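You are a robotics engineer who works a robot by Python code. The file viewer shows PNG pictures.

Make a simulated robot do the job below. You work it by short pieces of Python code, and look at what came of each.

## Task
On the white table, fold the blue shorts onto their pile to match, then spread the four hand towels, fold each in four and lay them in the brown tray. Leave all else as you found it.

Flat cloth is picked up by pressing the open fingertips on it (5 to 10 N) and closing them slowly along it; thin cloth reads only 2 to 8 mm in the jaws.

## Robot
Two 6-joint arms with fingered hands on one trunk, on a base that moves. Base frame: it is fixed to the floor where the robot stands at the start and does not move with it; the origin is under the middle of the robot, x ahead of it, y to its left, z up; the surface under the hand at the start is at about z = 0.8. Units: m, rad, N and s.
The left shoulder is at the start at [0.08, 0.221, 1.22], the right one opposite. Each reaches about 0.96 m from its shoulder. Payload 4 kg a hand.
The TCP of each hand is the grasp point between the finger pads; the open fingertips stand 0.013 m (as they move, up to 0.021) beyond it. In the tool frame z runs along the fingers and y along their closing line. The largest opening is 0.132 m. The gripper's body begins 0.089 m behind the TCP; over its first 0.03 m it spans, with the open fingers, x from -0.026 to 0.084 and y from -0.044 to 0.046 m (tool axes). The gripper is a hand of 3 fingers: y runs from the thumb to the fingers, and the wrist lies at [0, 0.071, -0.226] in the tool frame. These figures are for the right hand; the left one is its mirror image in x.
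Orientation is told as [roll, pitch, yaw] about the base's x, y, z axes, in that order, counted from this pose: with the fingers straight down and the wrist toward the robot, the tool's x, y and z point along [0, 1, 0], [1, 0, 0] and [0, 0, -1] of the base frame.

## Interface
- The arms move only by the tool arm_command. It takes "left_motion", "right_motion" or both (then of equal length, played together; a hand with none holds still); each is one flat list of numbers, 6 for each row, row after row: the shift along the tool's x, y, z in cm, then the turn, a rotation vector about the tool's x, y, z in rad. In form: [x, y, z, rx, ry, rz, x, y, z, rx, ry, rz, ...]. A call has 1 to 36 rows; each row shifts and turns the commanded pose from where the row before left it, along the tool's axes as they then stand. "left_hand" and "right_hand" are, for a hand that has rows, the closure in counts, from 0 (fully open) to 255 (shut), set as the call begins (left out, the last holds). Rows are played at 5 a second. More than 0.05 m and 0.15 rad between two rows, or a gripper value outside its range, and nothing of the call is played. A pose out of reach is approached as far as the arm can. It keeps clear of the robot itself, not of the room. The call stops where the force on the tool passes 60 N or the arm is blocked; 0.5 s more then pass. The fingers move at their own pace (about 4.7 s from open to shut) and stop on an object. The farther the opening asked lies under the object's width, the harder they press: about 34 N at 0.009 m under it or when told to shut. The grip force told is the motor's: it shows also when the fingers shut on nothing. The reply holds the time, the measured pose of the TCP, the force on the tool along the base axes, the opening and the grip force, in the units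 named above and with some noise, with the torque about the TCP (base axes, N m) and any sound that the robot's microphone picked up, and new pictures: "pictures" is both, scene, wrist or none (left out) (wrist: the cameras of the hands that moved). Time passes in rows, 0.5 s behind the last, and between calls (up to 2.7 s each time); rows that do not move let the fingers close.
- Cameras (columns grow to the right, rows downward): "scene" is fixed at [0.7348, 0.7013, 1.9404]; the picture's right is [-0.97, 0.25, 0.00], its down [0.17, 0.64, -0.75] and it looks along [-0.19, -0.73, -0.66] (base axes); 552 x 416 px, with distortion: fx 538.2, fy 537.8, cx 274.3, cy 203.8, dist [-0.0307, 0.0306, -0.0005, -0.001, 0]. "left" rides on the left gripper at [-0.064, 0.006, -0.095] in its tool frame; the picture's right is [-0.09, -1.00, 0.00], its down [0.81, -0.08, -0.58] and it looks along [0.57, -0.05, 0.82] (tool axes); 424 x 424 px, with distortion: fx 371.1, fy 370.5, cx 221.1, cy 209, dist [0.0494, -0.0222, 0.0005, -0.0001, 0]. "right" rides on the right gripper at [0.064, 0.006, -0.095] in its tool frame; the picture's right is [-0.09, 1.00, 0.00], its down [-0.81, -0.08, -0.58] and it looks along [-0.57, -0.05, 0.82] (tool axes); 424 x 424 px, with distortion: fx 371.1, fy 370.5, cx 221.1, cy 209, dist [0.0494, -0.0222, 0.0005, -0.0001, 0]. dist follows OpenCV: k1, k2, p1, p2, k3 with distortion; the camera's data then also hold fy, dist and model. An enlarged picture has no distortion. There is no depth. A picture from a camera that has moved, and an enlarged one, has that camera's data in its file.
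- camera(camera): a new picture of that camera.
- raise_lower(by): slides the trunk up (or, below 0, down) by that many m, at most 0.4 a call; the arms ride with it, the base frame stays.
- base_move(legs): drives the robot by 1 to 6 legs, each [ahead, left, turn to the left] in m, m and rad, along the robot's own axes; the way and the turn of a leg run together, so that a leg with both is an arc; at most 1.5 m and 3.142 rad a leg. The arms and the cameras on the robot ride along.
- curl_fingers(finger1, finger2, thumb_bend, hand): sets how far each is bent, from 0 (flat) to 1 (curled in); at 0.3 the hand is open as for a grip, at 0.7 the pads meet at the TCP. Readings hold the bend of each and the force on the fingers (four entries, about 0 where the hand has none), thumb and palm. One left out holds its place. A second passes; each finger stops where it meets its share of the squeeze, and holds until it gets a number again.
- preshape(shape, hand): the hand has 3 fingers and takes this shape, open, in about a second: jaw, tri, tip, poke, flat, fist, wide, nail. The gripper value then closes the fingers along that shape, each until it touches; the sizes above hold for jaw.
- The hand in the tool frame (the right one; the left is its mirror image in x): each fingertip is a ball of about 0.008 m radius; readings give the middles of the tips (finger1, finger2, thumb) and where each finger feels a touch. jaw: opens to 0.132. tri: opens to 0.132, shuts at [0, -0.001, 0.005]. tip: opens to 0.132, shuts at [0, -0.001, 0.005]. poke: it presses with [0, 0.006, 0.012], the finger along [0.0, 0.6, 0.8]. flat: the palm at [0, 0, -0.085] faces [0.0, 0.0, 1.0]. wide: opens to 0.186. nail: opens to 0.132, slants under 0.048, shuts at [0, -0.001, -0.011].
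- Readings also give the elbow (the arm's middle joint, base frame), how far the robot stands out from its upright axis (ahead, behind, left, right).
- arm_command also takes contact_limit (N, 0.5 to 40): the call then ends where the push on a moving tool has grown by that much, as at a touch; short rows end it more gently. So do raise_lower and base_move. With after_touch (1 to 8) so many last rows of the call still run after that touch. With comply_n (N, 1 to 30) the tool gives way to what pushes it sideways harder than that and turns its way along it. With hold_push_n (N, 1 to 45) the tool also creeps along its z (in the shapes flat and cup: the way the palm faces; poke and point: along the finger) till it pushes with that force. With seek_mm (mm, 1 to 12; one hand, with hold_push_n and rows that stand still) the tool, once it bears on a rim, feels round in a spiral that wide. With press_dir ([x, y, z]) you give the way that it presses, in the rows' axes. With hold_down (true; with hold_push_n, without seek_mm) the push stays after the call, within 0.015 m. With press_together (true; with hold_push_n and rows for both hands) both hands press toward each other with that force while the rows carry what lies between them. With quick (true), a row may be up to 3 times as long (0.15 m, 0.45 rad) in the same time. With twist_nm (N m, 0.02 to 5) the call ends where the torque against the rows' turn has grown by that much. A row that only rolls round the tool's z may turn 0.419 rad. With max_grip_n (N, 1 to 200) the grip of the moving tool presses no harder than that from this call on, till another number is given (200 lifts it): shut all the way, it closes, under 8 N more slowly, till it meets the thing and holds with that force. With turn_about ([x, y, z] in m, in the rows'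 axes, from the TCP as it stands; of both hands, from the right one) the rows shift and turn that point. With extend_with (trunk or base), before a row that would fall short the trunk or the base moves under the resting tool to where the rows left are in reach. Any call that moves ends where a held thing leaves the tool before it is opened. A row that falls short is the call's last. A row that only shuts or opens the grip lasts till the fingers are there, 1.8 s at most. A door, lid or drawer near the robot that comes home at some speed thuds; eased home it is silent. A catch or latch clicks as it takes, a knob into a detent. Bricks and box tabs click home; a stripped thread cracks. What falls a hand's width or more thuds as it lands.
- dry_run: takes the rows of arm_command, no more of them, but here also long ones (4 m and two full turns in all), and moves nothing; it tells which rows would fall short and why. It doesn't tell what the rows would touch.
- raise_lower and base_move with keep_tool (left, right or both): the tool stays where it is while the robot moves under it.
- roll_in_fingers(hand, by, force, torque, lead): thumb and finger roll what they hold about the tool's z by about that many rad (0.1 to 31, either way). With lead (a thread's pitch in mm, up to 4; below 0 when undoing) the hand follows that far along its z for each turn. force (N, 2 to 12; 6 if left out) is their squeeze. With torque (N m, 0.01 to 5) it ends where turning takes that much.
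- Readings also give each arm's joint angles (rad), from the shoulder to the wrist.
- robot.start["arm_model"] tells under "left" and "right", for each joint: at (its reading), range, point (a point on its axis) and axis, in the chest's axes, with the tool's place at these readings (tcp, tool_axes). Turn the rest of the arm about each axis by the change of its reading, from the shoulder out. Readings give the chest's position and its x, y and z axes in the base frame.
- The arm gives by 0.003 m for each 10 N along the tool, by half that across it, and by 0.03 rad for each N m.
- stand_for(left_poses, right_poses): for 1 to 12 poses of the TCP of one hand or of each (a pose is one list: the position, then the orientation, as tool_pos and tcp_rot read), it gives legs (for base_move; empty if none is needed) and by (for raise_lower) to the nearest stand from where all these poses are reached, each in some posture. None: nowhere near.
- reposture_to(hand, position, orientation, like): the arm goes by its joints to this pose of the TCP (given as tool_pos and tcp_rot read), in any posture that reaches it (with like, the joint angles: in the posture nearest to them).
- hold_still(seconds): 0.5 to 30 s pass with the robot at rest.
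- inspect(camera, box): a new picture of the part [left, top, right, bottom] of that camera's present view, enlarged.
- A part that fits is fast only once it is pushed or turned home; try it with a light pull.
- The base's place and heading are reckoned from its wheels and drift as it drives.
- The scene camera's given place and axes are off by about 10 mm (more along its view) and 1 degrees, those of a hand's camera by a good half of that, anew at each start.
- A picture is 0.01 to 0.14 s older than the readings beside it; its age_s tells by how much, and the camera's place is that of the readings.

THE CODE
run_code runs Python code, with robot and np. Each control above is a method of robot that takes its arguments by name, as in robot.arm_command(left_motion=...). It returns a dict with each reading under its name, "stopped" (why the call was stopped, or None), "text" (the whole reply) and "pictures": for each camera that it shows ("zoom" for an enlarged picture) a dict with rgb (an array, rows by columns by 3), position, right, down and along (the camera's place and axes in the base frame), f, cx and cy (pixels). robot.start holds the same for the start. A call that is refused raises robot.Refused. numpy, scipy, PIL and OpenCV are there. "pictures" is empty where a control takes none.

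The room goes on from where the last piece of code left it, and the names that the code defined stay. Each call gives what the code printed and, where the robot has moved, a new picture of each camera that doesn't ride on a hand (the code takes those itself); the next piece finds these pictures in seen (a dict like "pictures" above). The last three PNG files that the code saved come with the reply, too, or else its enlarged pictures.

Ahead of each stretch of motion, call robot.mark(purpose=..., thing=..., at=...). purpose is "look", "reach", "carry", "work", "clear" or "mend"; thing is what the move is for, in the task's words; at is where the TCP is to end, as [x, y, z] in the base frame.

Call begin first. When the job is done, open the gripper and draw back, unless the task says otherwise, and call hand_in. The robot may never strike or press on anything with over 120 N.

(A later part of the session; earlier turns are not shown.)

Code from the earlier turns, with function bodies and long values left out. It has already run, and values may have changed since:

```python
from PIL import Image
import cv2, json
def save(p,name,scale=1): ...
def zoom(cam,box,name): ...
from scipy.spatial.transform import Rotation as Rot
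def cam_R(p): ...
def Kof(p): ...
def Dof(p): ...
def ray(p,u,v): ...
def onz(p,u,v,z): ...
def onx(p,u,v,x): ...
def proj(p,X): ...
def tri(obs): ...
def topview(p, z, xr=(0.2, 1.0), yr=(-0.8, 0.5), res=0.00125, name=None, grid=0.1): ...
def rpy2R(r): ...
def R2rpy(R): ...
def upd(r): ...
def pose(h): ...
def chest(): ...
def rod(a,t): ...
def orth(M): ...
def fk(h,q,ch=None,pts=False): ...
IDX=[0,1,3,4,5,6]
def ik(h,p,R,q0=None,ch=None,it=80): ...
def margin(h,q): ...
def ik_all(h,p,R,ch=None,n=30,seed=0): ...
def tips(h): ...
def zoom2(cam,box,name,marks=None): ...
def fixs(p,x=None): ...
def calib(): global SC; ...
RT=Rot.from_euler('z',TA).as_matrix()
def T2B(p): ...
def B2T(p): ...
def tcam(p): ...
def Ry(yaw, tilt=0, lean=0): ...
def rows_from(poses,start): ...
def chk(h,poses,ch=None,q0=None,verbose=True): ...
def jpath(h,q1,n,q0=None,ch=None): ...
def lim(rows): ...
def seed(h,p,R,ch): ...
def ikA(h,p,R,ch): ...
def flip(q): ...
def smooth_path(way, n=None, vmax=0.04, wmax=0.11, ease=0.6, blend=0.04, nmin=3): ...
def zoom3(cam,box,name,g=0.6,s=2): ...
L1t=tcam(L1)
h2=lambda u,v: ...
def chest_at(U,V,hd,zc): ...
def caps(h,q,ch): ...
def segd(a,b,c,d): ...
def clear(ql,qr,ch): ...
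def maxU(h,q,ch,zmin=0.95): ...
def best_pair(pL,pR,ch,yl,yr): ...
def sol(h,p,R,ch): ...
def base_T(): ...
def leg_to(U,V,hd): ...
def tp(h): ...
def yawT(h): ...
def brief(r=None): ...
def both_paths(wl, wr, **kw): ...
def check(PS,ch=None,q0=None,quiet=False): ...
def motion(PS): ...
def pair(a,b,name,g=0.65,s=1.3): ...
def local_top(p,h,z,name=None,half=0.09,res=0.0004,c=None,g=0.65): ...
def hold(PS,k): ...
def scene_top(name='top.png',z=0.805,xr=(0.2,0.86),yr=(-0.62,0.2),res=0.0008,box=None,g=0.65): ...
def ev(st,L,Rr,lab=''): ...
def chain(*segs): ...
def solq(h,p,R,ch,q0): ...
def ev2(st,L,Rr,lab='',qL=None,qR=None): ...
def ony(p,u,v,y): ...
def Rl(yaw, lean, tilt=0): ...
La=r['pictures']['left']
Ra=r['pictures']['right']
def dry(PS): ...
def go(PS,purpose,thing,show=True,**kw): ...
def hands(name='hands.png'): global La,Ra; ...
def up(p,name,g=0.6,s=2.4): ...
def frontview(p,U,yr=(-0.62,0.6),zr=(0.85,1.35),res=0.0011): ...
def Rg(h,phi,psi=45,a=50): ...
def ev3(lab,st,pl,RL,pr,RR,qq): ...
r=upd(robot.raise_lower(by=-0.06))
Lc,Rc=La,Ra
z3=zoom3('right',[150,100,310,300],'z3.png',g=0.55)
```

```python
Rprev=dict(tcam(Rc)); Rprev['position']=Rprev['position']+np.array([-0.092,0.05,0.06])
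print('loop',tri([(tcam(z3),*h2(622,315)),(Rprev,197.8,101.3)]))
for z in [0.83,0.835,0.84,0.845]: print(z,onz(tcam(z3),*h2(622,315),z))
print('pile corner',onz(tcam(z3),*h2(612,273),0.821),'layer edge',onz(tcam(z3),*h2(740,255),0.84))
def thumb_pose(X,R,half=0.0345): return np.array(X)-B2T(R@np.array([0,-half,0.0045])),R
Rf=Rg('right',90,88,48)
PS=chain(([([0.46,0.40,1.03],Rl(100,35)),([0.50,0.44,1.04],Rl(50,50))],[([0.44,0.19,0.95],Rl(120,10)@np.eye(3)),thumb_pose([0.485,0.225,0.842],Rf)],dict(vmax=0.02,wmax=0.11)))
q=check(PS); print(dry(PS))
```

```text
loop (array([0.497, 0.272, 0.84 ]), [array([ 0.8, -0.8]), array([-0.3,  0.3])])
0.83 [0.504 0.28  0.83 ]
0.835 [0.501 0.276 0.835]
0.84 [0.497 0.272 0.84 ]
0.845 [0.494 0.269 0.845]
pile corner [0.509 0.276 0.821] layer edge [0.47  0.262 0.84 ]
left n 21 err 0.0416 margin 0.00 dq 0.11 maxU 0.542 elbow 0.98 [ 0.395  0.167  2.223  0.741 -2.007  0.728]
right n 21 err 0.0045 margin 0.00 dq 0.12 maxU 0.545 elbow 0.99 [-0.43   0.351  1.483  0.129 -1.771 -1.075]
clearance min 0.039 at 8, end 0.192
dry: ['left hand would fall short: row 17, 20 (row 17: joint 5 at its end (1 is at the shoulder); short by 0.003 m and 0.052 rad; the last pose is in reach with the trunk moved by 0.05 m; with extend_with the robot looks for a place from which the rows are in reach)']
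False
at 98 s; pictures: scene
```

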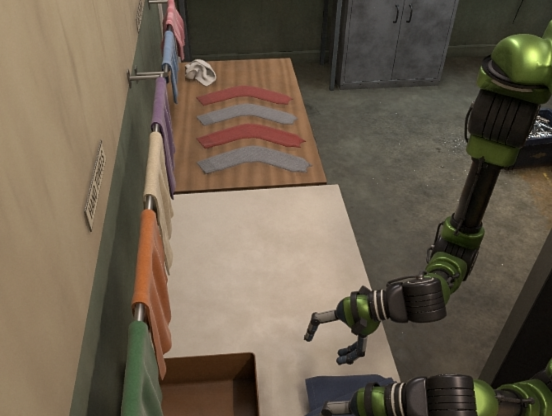

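```python
def jplan(h,targets,n=None,start=None,ease=0.6,vmax=0.04,wmax=0.135,blend=0.25,ch=None):
    # targets: list of (table pos,R[,seed]) ; joint-space path with rounded corners
    ch=ch or chest()
    p0,R0_=start[:2] if start else pose(h)
    q0=ik(h,p0,R0_,start[2] if start else None,ch)[0]; Q=[q0]
    for t in targets:
        q,e=ik(h,T2B(t[0]),t[1],t[2] if len(t)>2 else Q[-1],ch,it=150)
        if e>1e-3: print('IK fail',h,t[0],round(e,4),q[IDX])
        Q.append(q)
    Q=np.array(Q); dense=[]
    for i in range(len(Q)-1):
        for a in np.linspace(0,1,24,endpoint=False): dense.append(Q[i]+(Q[i+1]-Q[i])*a)
    dense=np.array(dense+[Q[-1]]); N=len(dense); w=int(24*blend)
    if len(Q)>2 and w: dense=np.array([dense[i-min(w,i,N-1-i):i+min(w,i,N-1-i)+1].mean(0) for i in range(N)])
    F=[fk(h,q,ch) for q in dense]
    d=[max(np.linalg.norm(F[i+1][0]-F[i][0])/vmax,Rot.from_matrix(F[i][1].T@F[i+1][1]).magnitude()/wmax,1e-6) for i in range(N-1)]
    s=np.r_[0,np.cumsum(d)]; L=s[-1]; need=max(3,int(np.ceil(L*(1+0.4*ease))))
    if n is None: return need
    u=np.linspace(0,1,n+1)[1:]; u=(1-ease)*u+ease*(0.5-0.5*np.cos(np.pi*u))
    return [fk(h,np.array([np.interp(x*L,s,dense[:,k]) for k in range(7)]),ch) for x in u]
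def jboth(tl,tr,n=None,**kw):
    T={h:t for h,t in(('left',tl),('right',tr)) if t is not None}
    n=n or min(36,max(jplan(h,t,**kw) for h,t in T.items()))
    return {h:jplan(h,t,n=n,**kw) for h,t in T.items()}
def trace(PS,k=3):
    for h in PS: print(h,lim(rows_from(PS[h],pose(h))),[B2T(p).round(2).tolist() for p,R in PS[h][k-1::k]])
PS=jboth([([0.52,0.42,1.02],Rl(50,58))],[thumb_pose([0.487,0.228,0.842],Rf)])
q=check(PS); trace(PS); print(dry(PS))
print([round(min(B2T(p+R@np.array(t))[2] for t in [[0,-0.04,0.005],[0,0.04,0.005],[0,-0.062,-0.055],[0,0.062,-0.055]]),3) for p,R in PS['right']])
```

```text
left n 17 err 0.0002 margin 0.13 dq 0.14 maxU 0.543 elbow 0.98 [ 0.344  0.069  2.196  0.692 -1.877  0.604]
right n 17 err 0.0001 margin 0.24 dq 0.09 maxU 0.547 elbow 0.99 [-0.434  0.359  1.471  0.128 -1.767 -1.072]
clearance min 0.074 at 0, end 0.156
left (np.float64(1.0381140270589118), np.float64(0.14505335957843754)) [[0.44, 0.4, 0.98], [0.46, 0.42, 0.98], [0.48, 0.43, 0.99], [0.5, 0.43, 1.01], [0.52, 0.43, 1.02]]
right (np.float64(1.5628593359333438), np.float64(0.1369339426283244)) [[0.43, 0.2, 0.95], [0.44, 0.22, 0.91], [0.45, 0.24, 0.88], [0.47, 0.25, 0.87], [0.48, 0.25, 0.87]]
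True
[np.float64(0.95), np.float64(0.942), np.float64(0.932), np.float64(0.922), np.float64(0.913), np.float64(0.905), np.float64(0.891), np.float64(0.877), np.float64(0.865), np.float64(0.856), np.float64(0.848), np.float64(0.843), np.float64(0.84), np.float64(0.838), np.float64(0.838), np.float64(0.837), np.float64(0.838)]
at 98 s; pictures: scene
```

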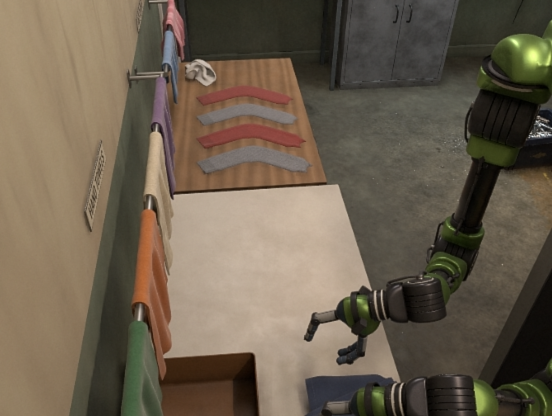

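```python
PS=jboth([([0.52,0.42,1.02],Rl(50,58))],[thumb_pose([0.487,0.195,0.858],Rg('right',88,92,40)),thumb_pose([0.487,0.232,0.842],Rf)])
q=check(PS); trace(PS)
r=go(PS,'mend','blue shorts',lead='right',left_hand=140,right_hand=158)
z3=zoom3('right',[100,60,330,290],'z3.png',g=0.55)
print(B2T(tips('right')))
```

```text
left n 17 err 0.0002 margin 0.13 dq 0.14 maxU 0.543 elbow 0.98 [ 0.344  0.069  2.196  0.692 -1.877  0.604]
right n 17 err 0.0000 margin 0.16 dq 0.09 maxU 0.547 elbow 0.99 [-0.441  0.364  1.464  0.128 -1.763 -1.065]
clearance min 0.074 at 0, end 0.152
left (np.float64(1.0381140270589118), np.float64(0.14505335957843754)) [[0.44, 0.4, 0.98], [0.46, 0.42, 0.98], [0.48, 0.43, 0.99], [0.5, 0.43, 1.01], [0.52, 0.43, 1.02]]
right (np.float64(1.5047429975538953), np.float64(0.13712265492350253)) [[0.43, 0.19, 0.95], [0.44, 0.21, 0.92], [0.46, 0.22, 0.89], [0.47, 0.22, 0.88], [0.49, 0.23, 0.88]]
t 102.0 base [-0.057  0.135  0.134] chest z 1.360
  left [0.519 0.421 1.019] yaw 66 z [ 0.845  0.003 -0.534] F [0.6 2.4 0.1] w 0.0589 g 0.1 ff [0.0, 0.0, 0.0, 0.1, 0.1, 0.1] q [ 0.35  0.06  2.21  0.69 -1.88  0.61]
  right [0.487 0.252 0.871] yaw 88 z [ 0.026  0.74  -0.672] F [0.1 0.2 0.2] w 0.0502 g 0.1 ff [0.0, 0.0, 0.1, 0.1, 0.1, 0.0] q [-0.45  0.36  1.48  0.12 -1.77 -1.06]
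[[0.477 0.278 0.892]
 [0.5   0.277 0.892]
 [0.486 0.233 0.843]]
at 102 s; pictures: scene, hands.png, z3.png
```

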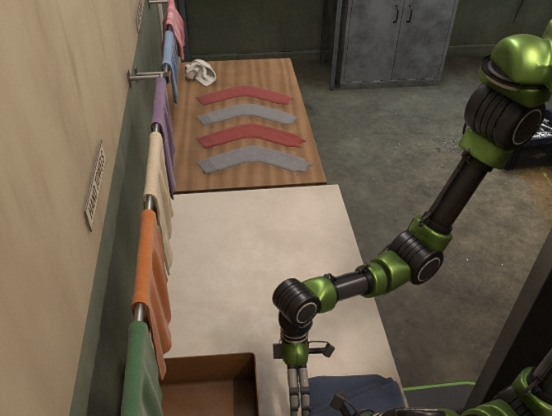

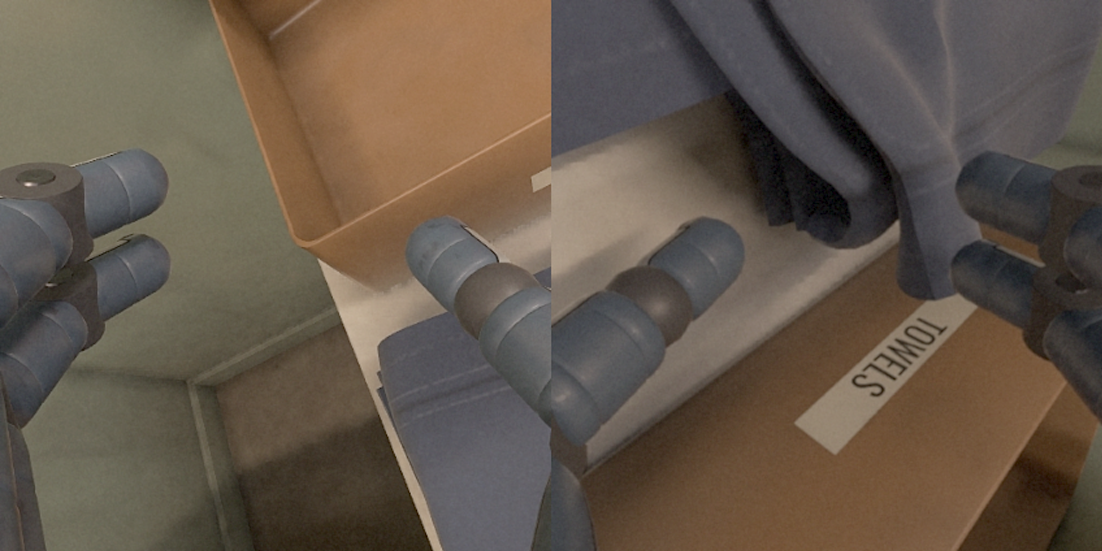

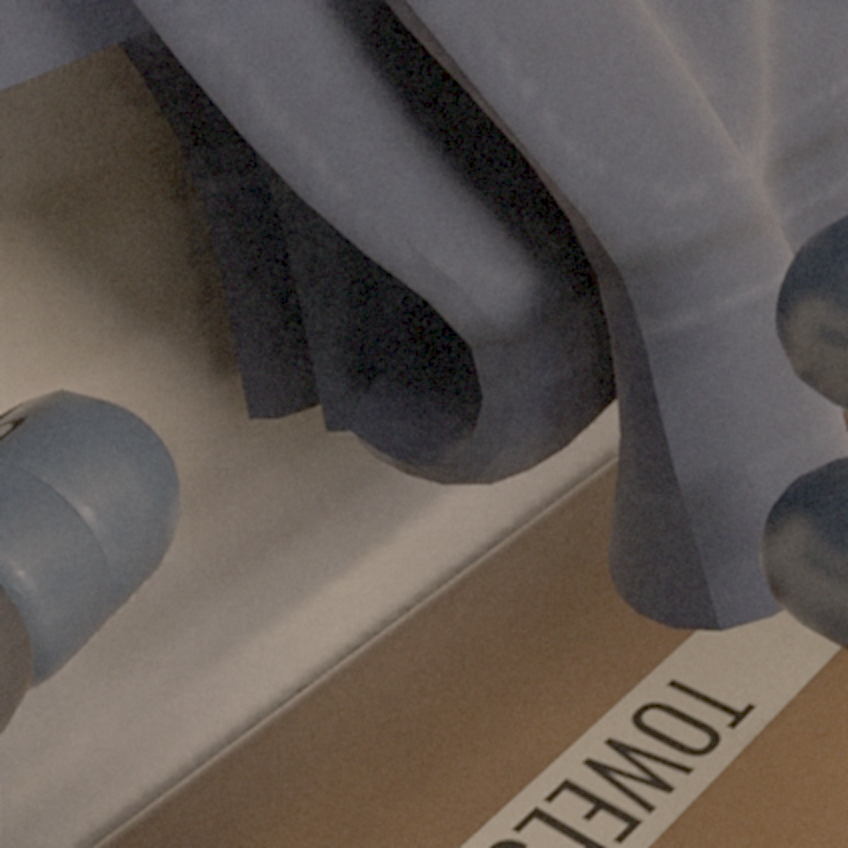

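```python
zt=tcam(z3); Rct=tcam(Rc)
f=lambda u,v:(130+u/4.24-0.38,100+v/4.24-0.38)
print('inner top',tri([(zt,*h2(472,345)),(Rct,*f(660,335))]))
print('pile corner',tri([(zt,*h2(328,430)),(Rct,*f(612,273))]))
print('low pile corner',tri([(zt,*h2(250,417)),(Rct,*f(626,230))]))
print('inner far',tri([(zt,*h2(462,440)),(Rct,*f(590,325))]))
for V in [0.26,0.27]: print(V,[ony(zt,*h2(*uv),V).round(3) for uv in [(400,280),(300,200),(200,100)]])
```

```text
inner top (array([0.463, 0.245, 0.884]), [array([-1.1, -5. ]), array([-1.1,  0.1])])
pile corner (array([0.473, 0.242, 0.872]), [array([0.3, 5. ]), array([1.1, 0.1])])
low pile corner (array([0.456, 0.223, 0.89 ]), [array([1. , 4.7]), array([ 0.8, -0.1])])
inner far (array([0.47 , 0.241, 0.886]), [array([ 0.5, 11.1]), array([2.3, 0.2])])
0.26 [array([0.471, 0.26 , 0.862]), array([0.466, 0.26 , 0.851]), array([0.458, 0.26 , 0.84 ])]
0.27 [array([0.477, 0.27 , 0.851]), array([0.472, 0.27 , 0.838]), array([0.464, 0.27 , 0.826])]
at 102 s; pictures: none, as the robot has not moved
```

```python
print(zt['position'],Rct['position'])
print('pile corner',onz(zt,*h2(328,430),0.821),onz(Rct,*f(612,273),0.821),onz(L1t,*h2(430,377),0.821))
for V in [0.265,0.275,0.285]: print(V,'inner top',ony(zt,*h2(472,345),V),ony(Rct,*f(660,335),V),'under edge',ony(zt,*h2(380,265),V))
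for z in [0.825,0.83]: print(z,'lip',onz(zt,*h2(360,430),z),onz(zt,*h2(390,385),z))
```

```text
[0.421 0.189 0.939] [0.35  0.123 1.049]
pile corner [0.51  0.282 0.821] [0.509 0.275 0.821] [0.524 0.281 0.821]
0.265 inner top [0.478 0.265 0.864] [0.48  0.265 0.857] under edge [0.473 0.265 0.854]
0.275 inner top [0.486 0.275 0.855] [0.489 0.275 0.843] under edge [0.48  0.275 0.843]
0.285 inner top [0.493 0.285 0.845] [0.499 0.285 0.83 ] under edge [0.487 0.285 0.832]
0.825 lip [0.51  0.284 0.825] [0.507 0.29  0.825]
0.83 lip [0.506 0.279 0.83 ] [0.503 0.285 0.83 ]
at 102 s; pictures: none, as the robot has not moved
```

```python
W=[[0.486,0.25,0.835],[0.486,0.296,0.835],[0.49,0.299,0.858],[0.52,0.30,0.866],[0.546,0.296,0.866],[0.548,0.262,0.878]]
PS=chain((None,[thumb_pose(x,Rf) for x in W],dict(vmax=0.011,blend=0.006,ease=0.4)))
q=check(PS)
r=go(PS,'mend','blue shorts')
z3=zoom3('left',[240,180,424,424],'z3.png',g=0.55)
```

```text
right n 19 err 0.0002 margin 0.25 dq 0.04 maxU 0.608 elbow 1.02 [-0.443  0.573  1.238  0.127 -1.745 -1.066]
clearance min 0.086 at 9, end 0.116
t 106.2 base [-0.057  0.135  0.134] chest z 1.360
  left [0.519 0.421 1.019] yaw 66 z [ 0.845  0.003 -0.534] F [0.4 2.3 0.4] w 0.0589 g 0.1 ff [0.1, 0.0, 0.0, 0.0, 0.0, 0.0] q [ 0.35  0.06  2.21  0.69 -1.88  0.61]
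  right [0.549 0.282 0.907] yaw 88 z [ 0.026  0.746 -0.665] F [-0.4  1.8 -0.7] w 0.0505 g 0.0 ff [0.0, 0.1, 0.1, 0.0, 0.0, 0.1] q [-0.44  0.56  1.26  0.13 -1.75 -1.06]
at 106 s; pictures: scene, hands.png, z3.png
```

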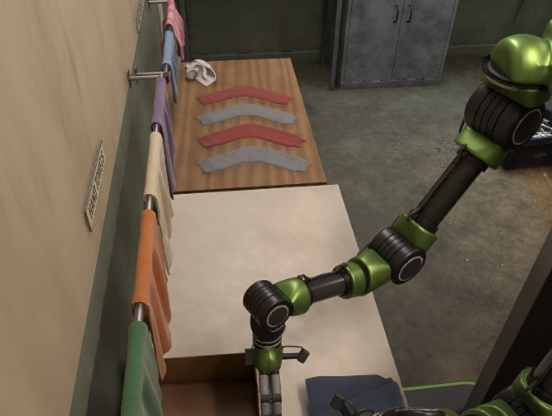

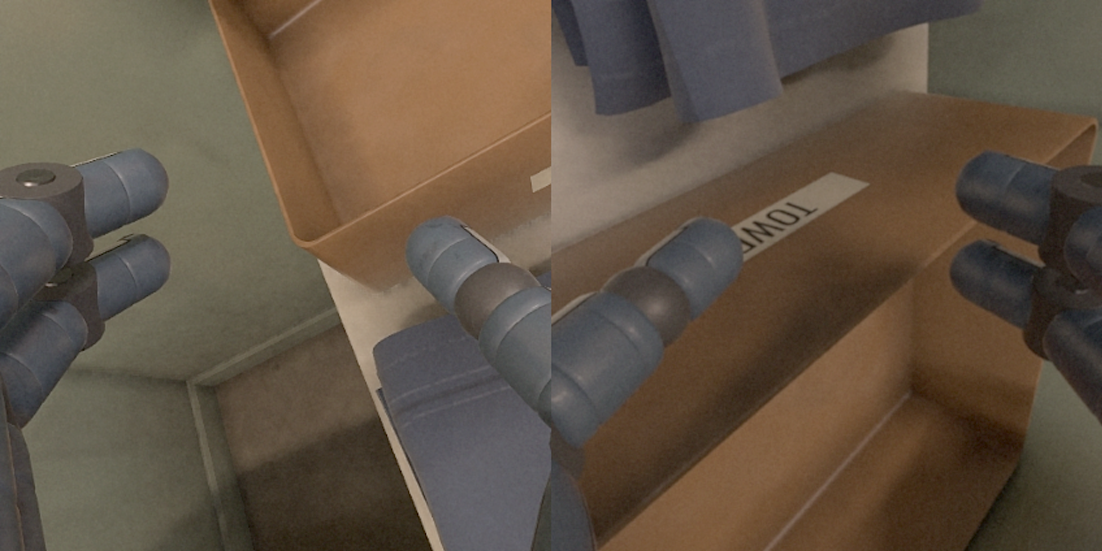

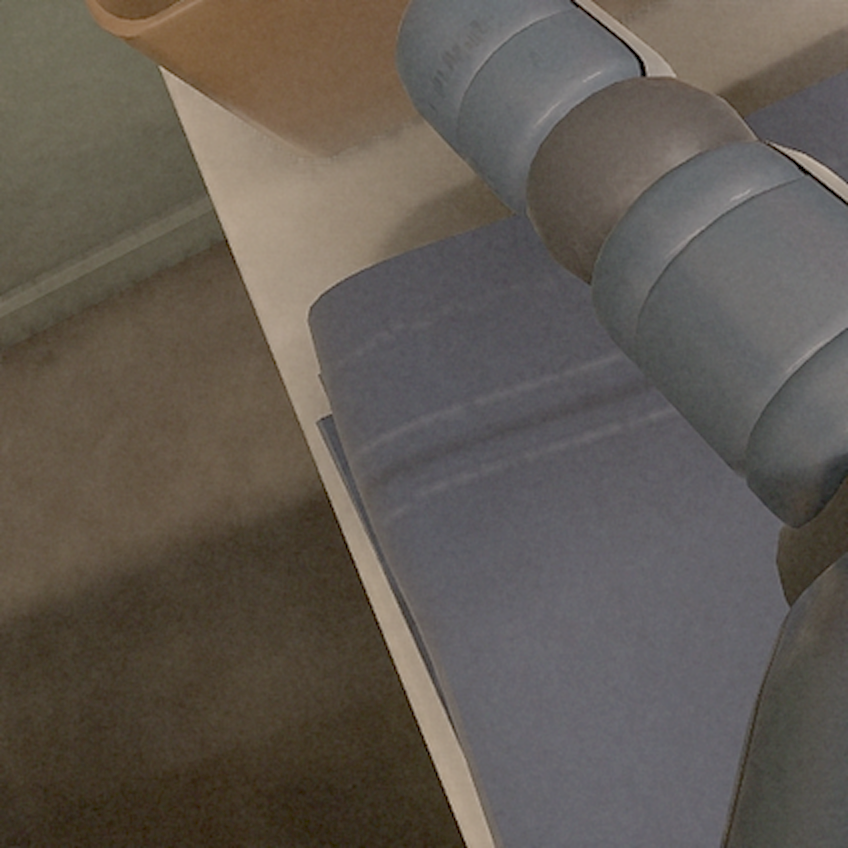

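```python
RgL=Rg('left',30,40); RgR=Rg('right',30,45)
for h,R in(('left',RgL),('right',RgR)):
    m=1 if h=='right' else -1
    print(h,'z',B2T(R[:,2]),'thumb',B2T(R@[0,-0.043,0.0045]),'fingers',B2T(R@[0.012,0.043,0.005]),B2T(R@[-0.012,0.043,0.005]),'knuckle',B2T(R@[0,-0.07,-0.055]),'palm',B2T(R@[0,0,-0.11]),'cam',B2T(R@[0.064*m,0,-0.095]),'wrist',B2T(R@[0,0.071,-0.226]))
PS=jboth([([0.67,0.51,1.015],RgL)],[([0.56,0.28,0.985],Rg('right',70,75)),([0.67,0.275,1.015],RgR)])
q=check(PS); trace(PS)
print([round(min(B2T(p+R@np.array(t))[2] for t in [[0,-0.05,0.005],[0,-0.075,-0.055],[0,-0.045,-0.11]]),3) for p,R in PS['right']])
print(dry(PS))
```

```text
left z [ 0.85  -0.492  0.187] thumb [ 0.022  0.016 -0.034] fingers [-0.01  -0.011  0.042] [-0.018 -0.029  0.029] knuckle [-0.018  0.056 -0.067] palm [-0.094  0.054 -0.021] cam [-0.101 -0.002 -0.053] wrist [-0.222  0.082  0.015]
right z [0.828 0.542 0.148] thumb [ 0.022 -0.017 -0.033] fingers [-0.019  0.031  0.027] [-0.01   0.014  0.041] knuckle [-0.015 -0.062 -0.062] palm [-0.091 -0.06  -0.016] cam [-0.101 -0.006 -0.053] wrist [-0.218 -0.09   0.022]
left n 18 err 0.0000 margin 0.15 dq 0.16 maxU 0.693 elbow 0.99 [ 0.507  0.287  1.45   0.831 -0.829 -1.552]
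right n 18 err 0.0002 margin 0.27 dq 0.10 maxU 0.695 elbow 1.02 [-0.564  0.347  1.381 -0.644 -0.696 -0.026]
clearance min 0.100 at 4, end 0.176
left (np.float64(1.5873019830403747), np.float64(0.13916546066320312)) [[0.55, 0.42, 1.03], [0.6, 0.43, 1.04], [0.63, 0.45, 1.06], [0.65, 0.47, 1.05], [0.66, 0.49, 1.03], [0.67, 0.51, 1.02]]
right (np.float64(1.7700217438052332), np.float64(0.10003646854677416)) [[0.56, 0.28, 0.93], [0.57, 0.28, 0.97], [0.61, 0.27, 0.98], [0.65, 0.26, 0.99], [0.67, 0.26, 1.01], [0.67, 0.27, 1.02]]
[np.float64(0.871), np.float64(0.878), np.float64(0.887), np.float64(0.899), np.float64(0.915), np.float64(0.928), np.float64(0.935), np.float64(0.938), np.float64(0.94), np.float64(0.942), np.float64(0.943), np.float64(0.943), np.float64(0.944), np.float64(0.945), np.float64(0.946), np.float64(0.947), np.float64(0.948), np.float64(0.949)]
True
at 106 s; pictures: scene
```

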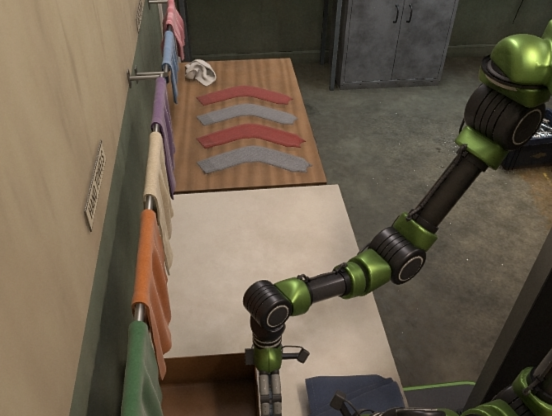

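```python
im=cv2.resize(np.asarray(Rc['rgb']).astype(np.uint8),None,fx=2,fy=2); im2=cv2.resize(np.asarray(La['rgb']).astype(np.uint8),None,fx=2,fy=2)
for I,p in((im,tcam(Rc)),(im2,tcam(La))):
  for X in [(0.3,0.55,0.8),(0.3,0.55,0.9),(0.3,0.55,0.95),(0.2,0.55,0.95),(0.4,0.55,0.95),(0.35,0.55,0.9)]:
    uv=proj(p,X)[0]*2; print(X,uv/2)
    if abs(uv).max()<3000: cv2.circle(I,(int(uv[0]),int(uv[1])),5,(255,0,0),2); cv2.putText(I,str(X),(int(uv[0])-150,int(uv[1])-6),0,0.5,(255,255,0),1)
Image.fromarray(np.concatenate([im,im2],1)).resize((1270,635)).save('chk.png')
```

```text
(0.3, 0.55, 0.8) [601.547 377.058]
(0.3, 0.55, 0.9) [-10000. -10000.]
(0.3, 0.55, 0.95) [-10000. -10000.]
(0.2, 0.55, 0.95) [-10000. -10000.]
(0.4, 0.55, 0.95) [453.601 517.095]
(0.35, 0.55, 0.9) [531.358 476.278]
(0.3, 0.55, 0.8) [-10000. -10000.]
(0.3, 0.55, 0.9) [-10000. -10000.]
(0.3, 0.55, 0.95) [-10000. -10000.]
(0.2, 0.55, 0.95) [-10000. -10000.]
(0.4, 0.55, 0.95) [133.951 626.73 ]
(0.35, 0.55, 0.9) [-10000. -10000.]
at 106 s; pictures: chk.png
```

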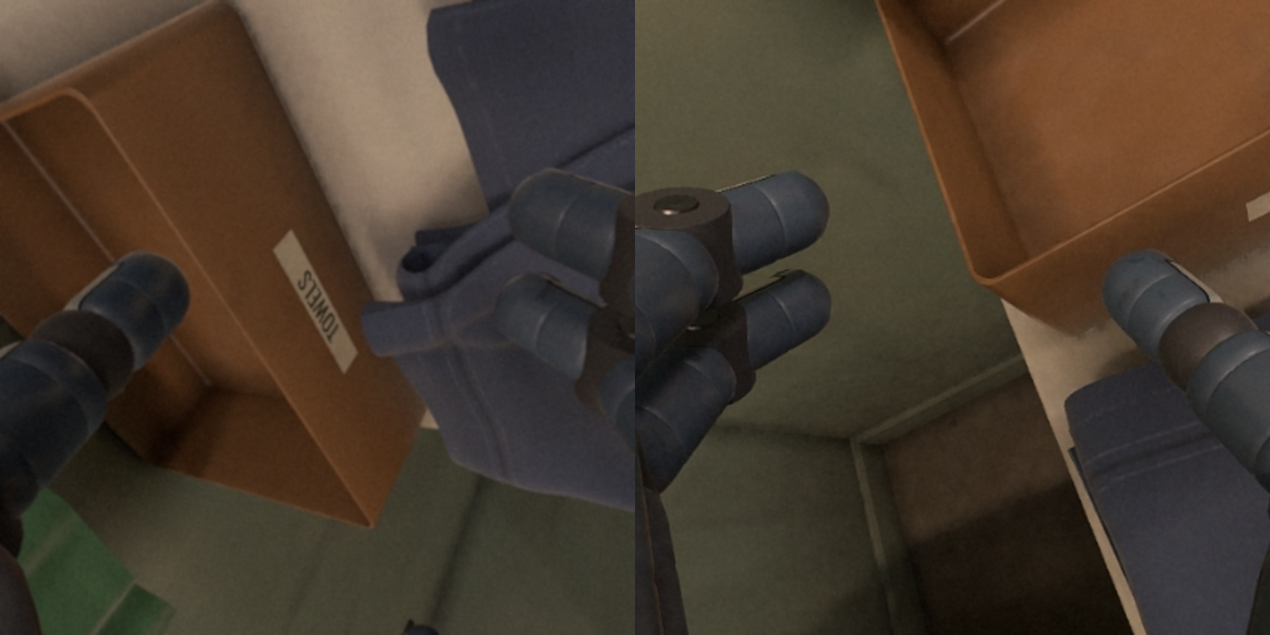

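```python
RgL=Rg('left',31,33); RgR=Rg('right',30,45)
PS=jboth([([0.68,0.51,1.015],RgL)],[([0.56,0.28,0.985],Rg('right',70,75)),([0.675,0.275,1.015],RgR)])
q=check(PS)
r=go(PS,'reach','green hand towel',left_hand=110,right_hand=110)
zs=zoom3('scene',[100,290,260,416],'z1.png')
```

```text
left n 17 err 0.0000 margin 0.16 dq 0.16 maxU 0.702 elbow 0.99 [ 0.479  0.284  1.443  0.795 -0.792 -1.399]
right n 17 err 0.0000 margin 0.27 dq 0.10 maxU 0.699 elbow 1.02 [-0.558  0.359  1.363 -0.642 -0.688 -0.027]
clearance min 0.100 at 4, end 0.174
t 110.2 base [-0.057  0.135  0.134] chest z 1.360
  left [0.681 0.51  1.016] yaw -138 z [ 0.878 -0.424  0.222] F [0.8 0.8 1.3] w 0.0745 g 0.0 ff [0.1, 0.0, 0.0, 0.1, 0.0, 0.1] q [ 0.48  0.28  1.45  0.81 -0.8  -1.41]
  right [0.675 0.276 1.014] yaw 133 z [0.83  0.539 0.144] F [ 0.2  1.4 -1.2] w 0.0741 g 0.1 ff [0.1, 0.0, 0.1, 0.0, 0.0, 0.1] q [-0.56  0.35  1.38 -0.65 -0.7  -0.02]
at 110 s; pictures: scene, hands.png, z1.png
```

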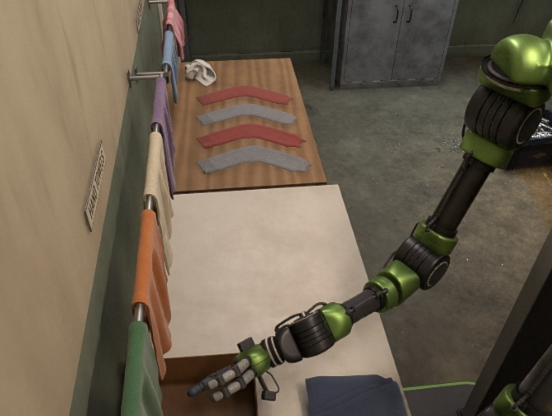

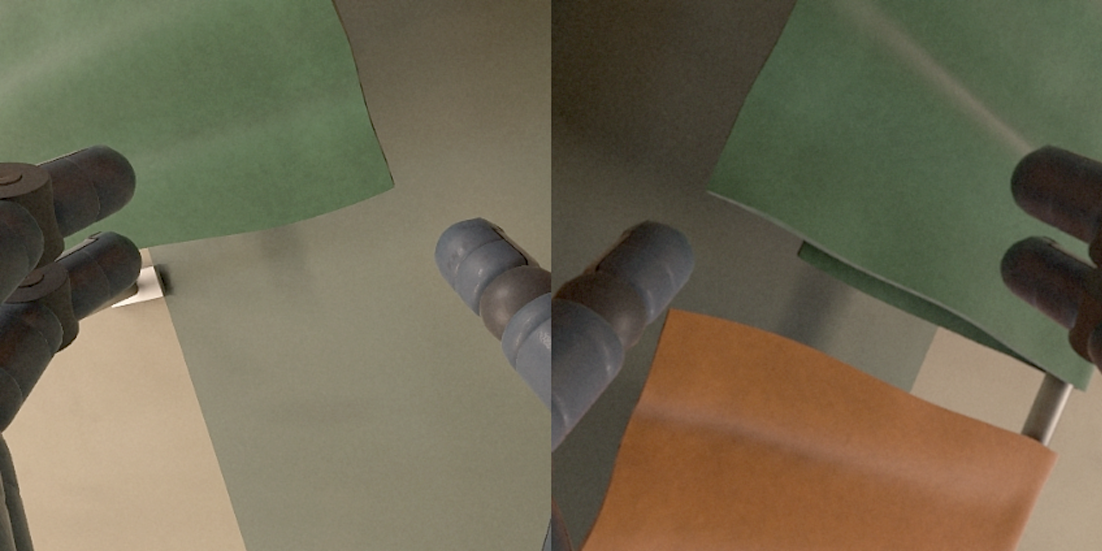

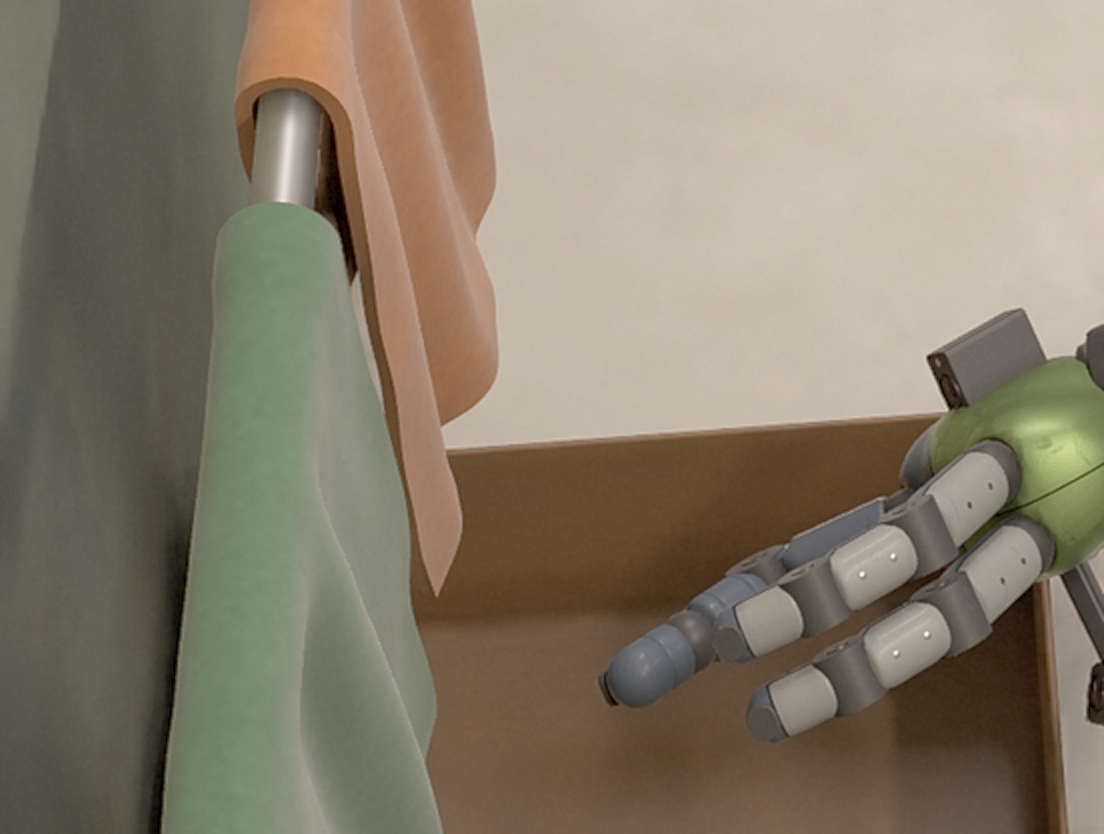

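```python
def drift(p,h,obs):
    # obs: {tip index:(u,v)} in the 2x zoom picture; returns true-minus-told in table frame
    T=B2T(tips(h)); d=[onz(tcam(p),*h2(*uv),T[i][2])-T[i] for i,uv in obs.items()]; print('drift',np.array(d)); return np.mean(d,0)
D=drift(zs,'right',{2:(643,672)})
def sc(p): 
    q=tcam(p); q['position']=q['position']-D; return q
pl_=lambda u,v:(u/1.3-0.12,v/1.3-0.12); pr_=lambda u,v:((u-551.2)/1.3-0.12,v/1.3-0.12)
print('orange L',tri([(sc(zs),*h2(437,596)),(tcam(Ra),*pr_(667,309))]))
print('green R',tri([(sc(zs),*h2(437,715)),(tcam(Ra),*pr_(707,192))]))
print('green L',tri([(tcam(La),*pl_(394,185)),(tcam(Rc),*pr_(703,530))]),tri([(tcam(La),*pl_(394,185)),(Rprev,*pr_(660,430))]))
for z in [0.98,0.99,1.0]: print(z,onz(tcam(La),*pl_(394,185),z),onz(tcam(Ra),*pr_(707,192),z))
for U in [0.745,0.755,0.765]: print(U,onx(tcam(La),*pl_(394,185),U),onx(tcam(Ra),*pr_(707,192),U),'back',onx(tcam(Ra),*pr_(797,257),U+0.02))
print('rail',onx(tcam(Ra),*pr_(1050,405),0.765),tri([(sc(zs),*h2(287,150)),(tcam(Ra),*pr_(1050,408))]))
```

```text
drift [[ 0.002 -0.007  0.   ]]
orange L (array([0.758, 0.237, 0.995]), [array([-0.1,  0.4]), array([0.1, 0.6])])
green R (array([0.756, 0.279, 0.994]), [array([0. , 8.4]), array([1.3, 9.6])])
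green L (array([0.758, 0.502, 0.998]), [array([ 1.7, -1.1]), array([-0.2,  0.8])]) (array([0.759, 0.502, 0.999]), [array([ 1.4, -1.5]), array([-0.1,  0.7])])
0.98 [0.644 0.498 0.98 ] [0.672 0.279 0.98 ]
0.99 [0.703 0.501 0.99 ] [0.745 0.283 0.99 ]
1.0 [0.762 0.503 1.   ] [0.818 0.287 1.   ]
0.745 [0.745 0.502 0.997] [0.745 0.283 0.99 ] back [0.765 0.274 1.037]
0.755 [0.755 0.503 0.999] [0.755 0.283 0.991] back [0.775 0.274 1.041]
0.765 [0.765 0.503 1.   ] [0.765 0.284 0.993] back [0.785 0.275 1.044]
rail [0.765 0.253 1.215] (array([0.768, 0.249, 1.223]), [array([-3. ,  4.1]), array([1.6, 3.2])])
at 110 s; pictures: none, as the robot has not moved
```

```python
def rail_pts(cL,cR,m=0.02):
    return np.array(cL)+[0,-m,m],np.array(cR)+[0,m,m]
def hook(gL,gR,RgL,RgR):
    f=lambda g,s,R:[(g+[-0.035,s*0.010,-0.006],R),(g+[-0.001,s*0.006,-0.006],R),(g+[-0.002,-s*0.012,0.022],R)]
    return chain((f(gL,1,RgL),f(gR,-1,RgR),dict(vmax=0.014,blend=0.005,ease=0.6)))
gL,gR=rail_pts([0.758,0.502,0.998],[0.757,0.283,0.992])
PS=hook(gL,gR,RgL,RgR); q=check(PS)
r=go(PS,'reach','green hand towel')
zs=zoom3('scene',[100,290,260,416],'z1.png')
```

```text
left n 11 err 0.0001 margin 1.14 dq 0.06 maxU 0.779 elbow 1.01 [ 0.347  0.442  1.282  0.672 -0.701 -1.261]
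right n 11 err 0.0002 margin 0.88 dq 0.08 maxU 0.779 elbow 1.03 [-0.544  0.649  0.949 -0.732 -0.582  0.087]
clearance min 0.094 at 10, end 0.094
t 112.9 base [-0.057  0.135  0.134] chest z 1.360
  left [0.756 0.47  1.04 ] yaw -137 z [ 0.882 -0.417  0.221] F [0.9 1.1 0.8] w 0.0745 g 0.0 ff [0.0, 0.1, 0.0, 0.0, 0.0, 0.0] q [ 0.35  0.43  1.3   0.67 -0.7  -1.25]
  right [0.755 0.315 1.034] yaw 134 z [0.824 0.547 0.148] F [-0.1  1.4 -1.4] w 0.0741 g 0.0 ff [0.0, 0.0, 0.1, 0.0, 0.0, 0.0] q [-0.55  0.64  0.98 -0.71 -0.59  0.07]
at 113 s; pictures: scene, hands.png, z1.png
```

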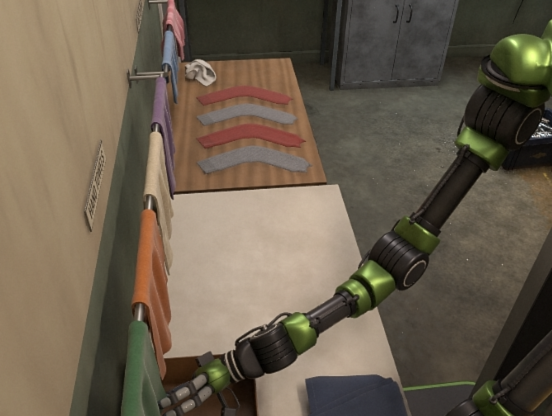

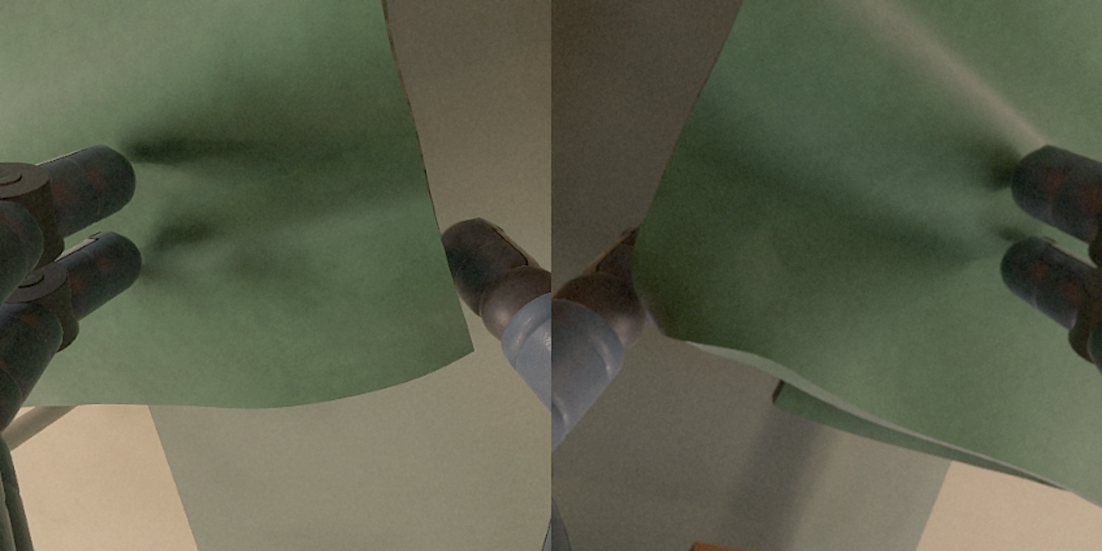

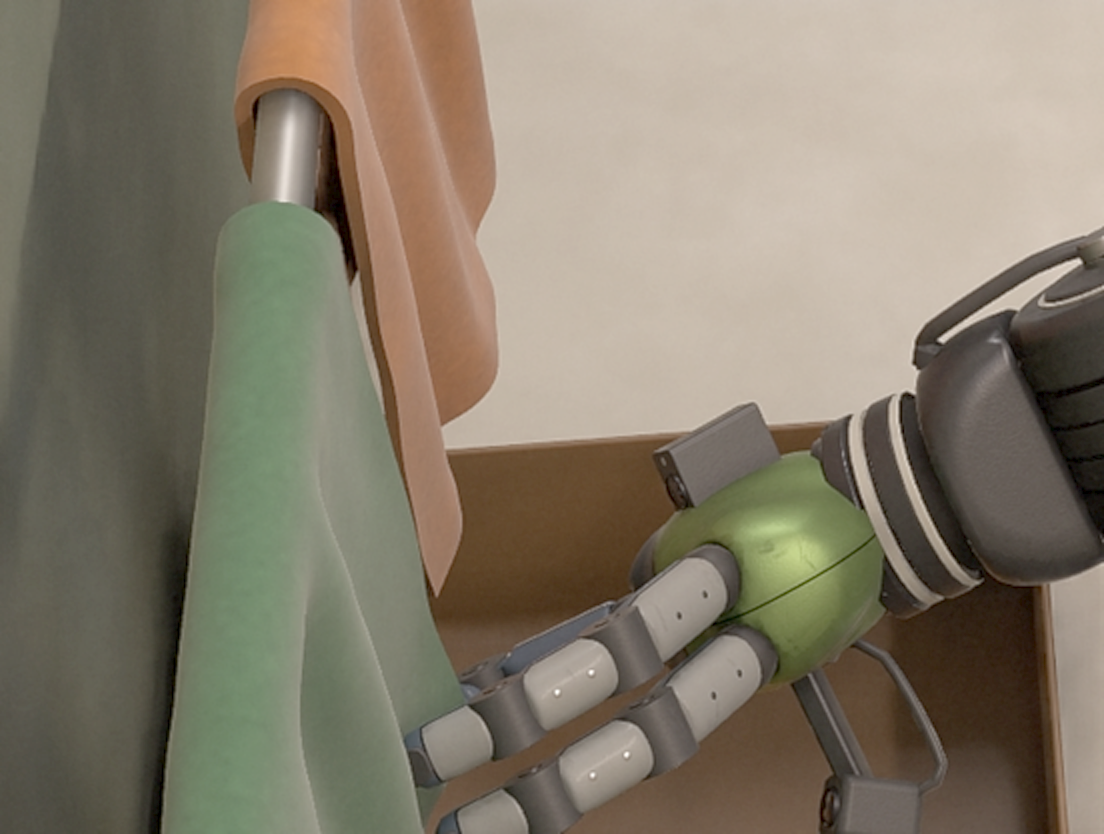

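```python
PS=chain(([(gL+[0.003,0.001,0.003],RgL)],[(gR+[0.003,0,0.0],RgR)],dict(n=13,ease=0.0)))
r=go(PS,'work','green hand towel',left_hand=255,right_hand=255)
zs=zoom3('scene',[100,290,260,416],'z1.png')
```

```text
t 116.5 base [-0.057  0.135  0.134] chest z 1.360
  left [0.761 0.483 1.022] yaw -137 z [ 0.882 -0.417  0.221] F [0.9 0.5 1.6] w 0.0000 g 33.9 ff [0.0, 0.1, 0.1, 0.0, 0.0, 0.0] q [ 0.37  0.46  1.2   0.74 -0.66 -1.35]
  right [0.76  0.303 1.012] yaw 134 z [0.829 0.54  0.148] F [-0.5  1.5 -1.1] w 0.0000 g 29.0 ff [0.0, 0.0, 0.0, 0.0, 0.1, 0.1] q [-0.53  0.64  0.9  -0.79 -0.53  0.14]
at 117 s; pictures: scene, hands.png, z1.png
```

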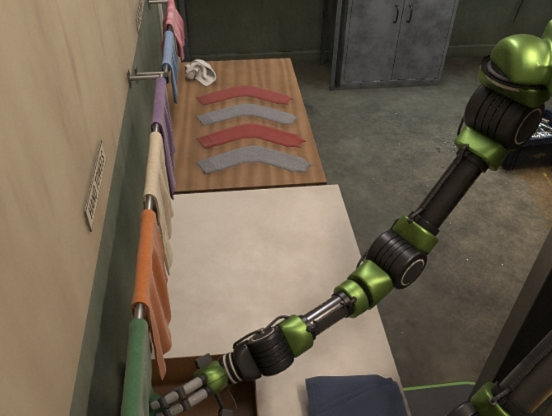

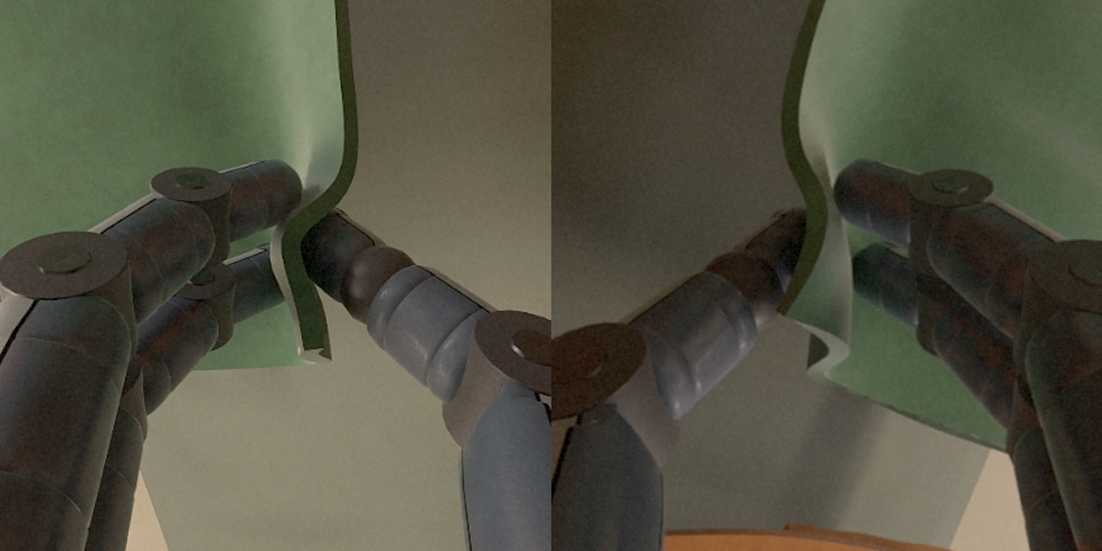

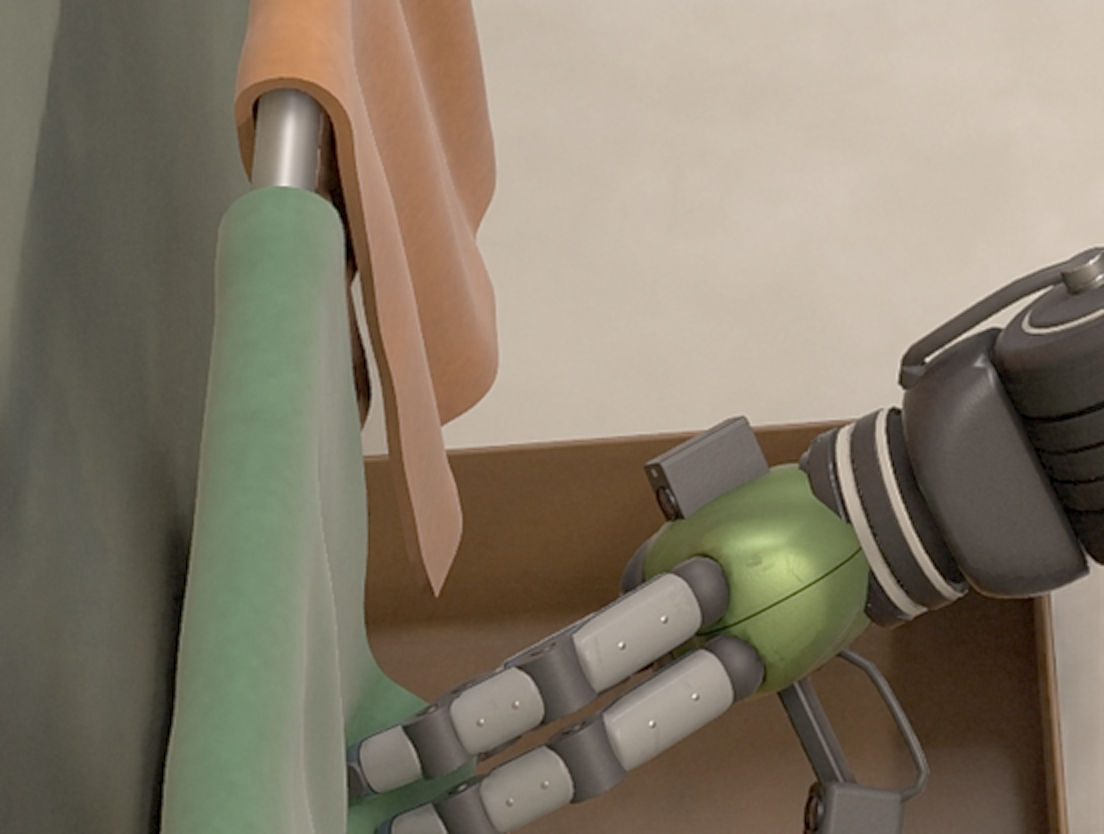

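```python
def lift_off(VL,VR,psiL=33,psiR=45,top=(0.585,1.63)):
    W=[(0.69,1.07,36),(0.63,1.22,34),(0.61,1.42,24),(top[0],top[1],12)]
    return chain(([([u,VL+0.002*i,z],Rg('left',ph,psiL)) for i,(u,z,ph) in enumerate(W)],[([u,VR-0.002*i,z],Rg('right',ph,psiR)) for i,(u,z,ph) in enumerate(W)],dict(vmax=0.028,ease=0.7,blend=0.05)))
PS=lift_off(0.483,0.303); q=check(PS)
r=go(PS,'carry','green hand towel')
```

```text
left n 30 err 0.0002 margin 0.39 dq 0.08 maxU 0.777 elbow 1.01 [ 0.53   1.108  2.011  0.625 -1.615 -0.578]
right n 30 err 0.0002 margin 0.48 dq 0.09 maxU 0.778 elbow 1.04 [-0.699  1.179  1.803 -0.575 -1.521 -0.679]
clearance min 0.119 at 0, end 0.131
t 123.7 base [-0.057  0.135  0.134] chest z 1.360
  left [0.584 0.486 1.631] yaw -151 z [ 0.763 -0.417  0.495] F [ 1.5 -3.6  1.5] w 0.0000 g 34.5 ff [0.1, 0.0, 0.0, 0.0, 0.0, 0.0] q [ 0.53  1.11  2.03  0.62 -1.63 -0.56]
  right [0.584 0.296 1.631] yaw 146 z [0.739 0.544 0.397] F [-0.5  7.2 -2.9] w 0.0000 g 34.0 ff [0.0, 0.1, 0.0, 0.1, 0.1, 0.0] q [-0.7   1.18  1.82 -0.57 -1.53 -0.68]
at 124 s; pictures: scene, hands.png
```

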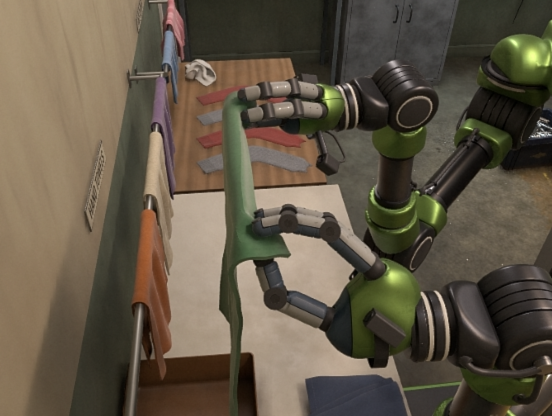

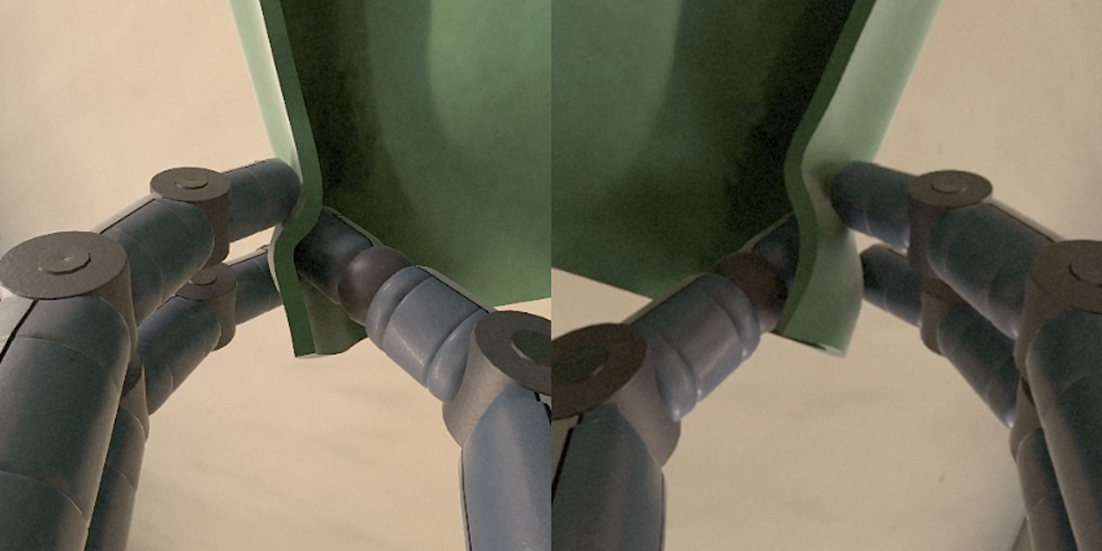

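```python
robot.mark(purpose='carry',thing='green hand towel',at=list(T2B([0.61,0.27,1.63])))
r=upd(robot.base_move(legs=[leg_to(-0.035,-0.08,0)])); brief(r)
zs=zoom2('scene',[130,0,400,400],'z1.png',np.r_[tips('left'),tips('right')])
```

```text
t 126.2 base [-0.03  -0.084 -0.439] chest z 1.360
  left [0.608 0.269 1.631] yaw -151 z [ 0.761 -0.417  0.497] F [ 1.4 -3.6  1.3] w 0.0000 g 34.2 ff [0.1, 0.0, 0.0, 0.0, 0.1, 0.1] q [ 0.53  1.11  2.02  0.62 -1.63 -0.56]
  right [0.607 0.078 1.631] yaw 145 z [0.741 0.54  0.398] F [-0.4  7.  -1.9] w 0.0000 g 34.0 ff [0.1, 0.1, 0.0, 0.0, 0.1, 0.1] q [-0.7   1.18  1.82 -0.57 -1.53 -0.68]
at 126 s; pictures: scene, z1.png
```

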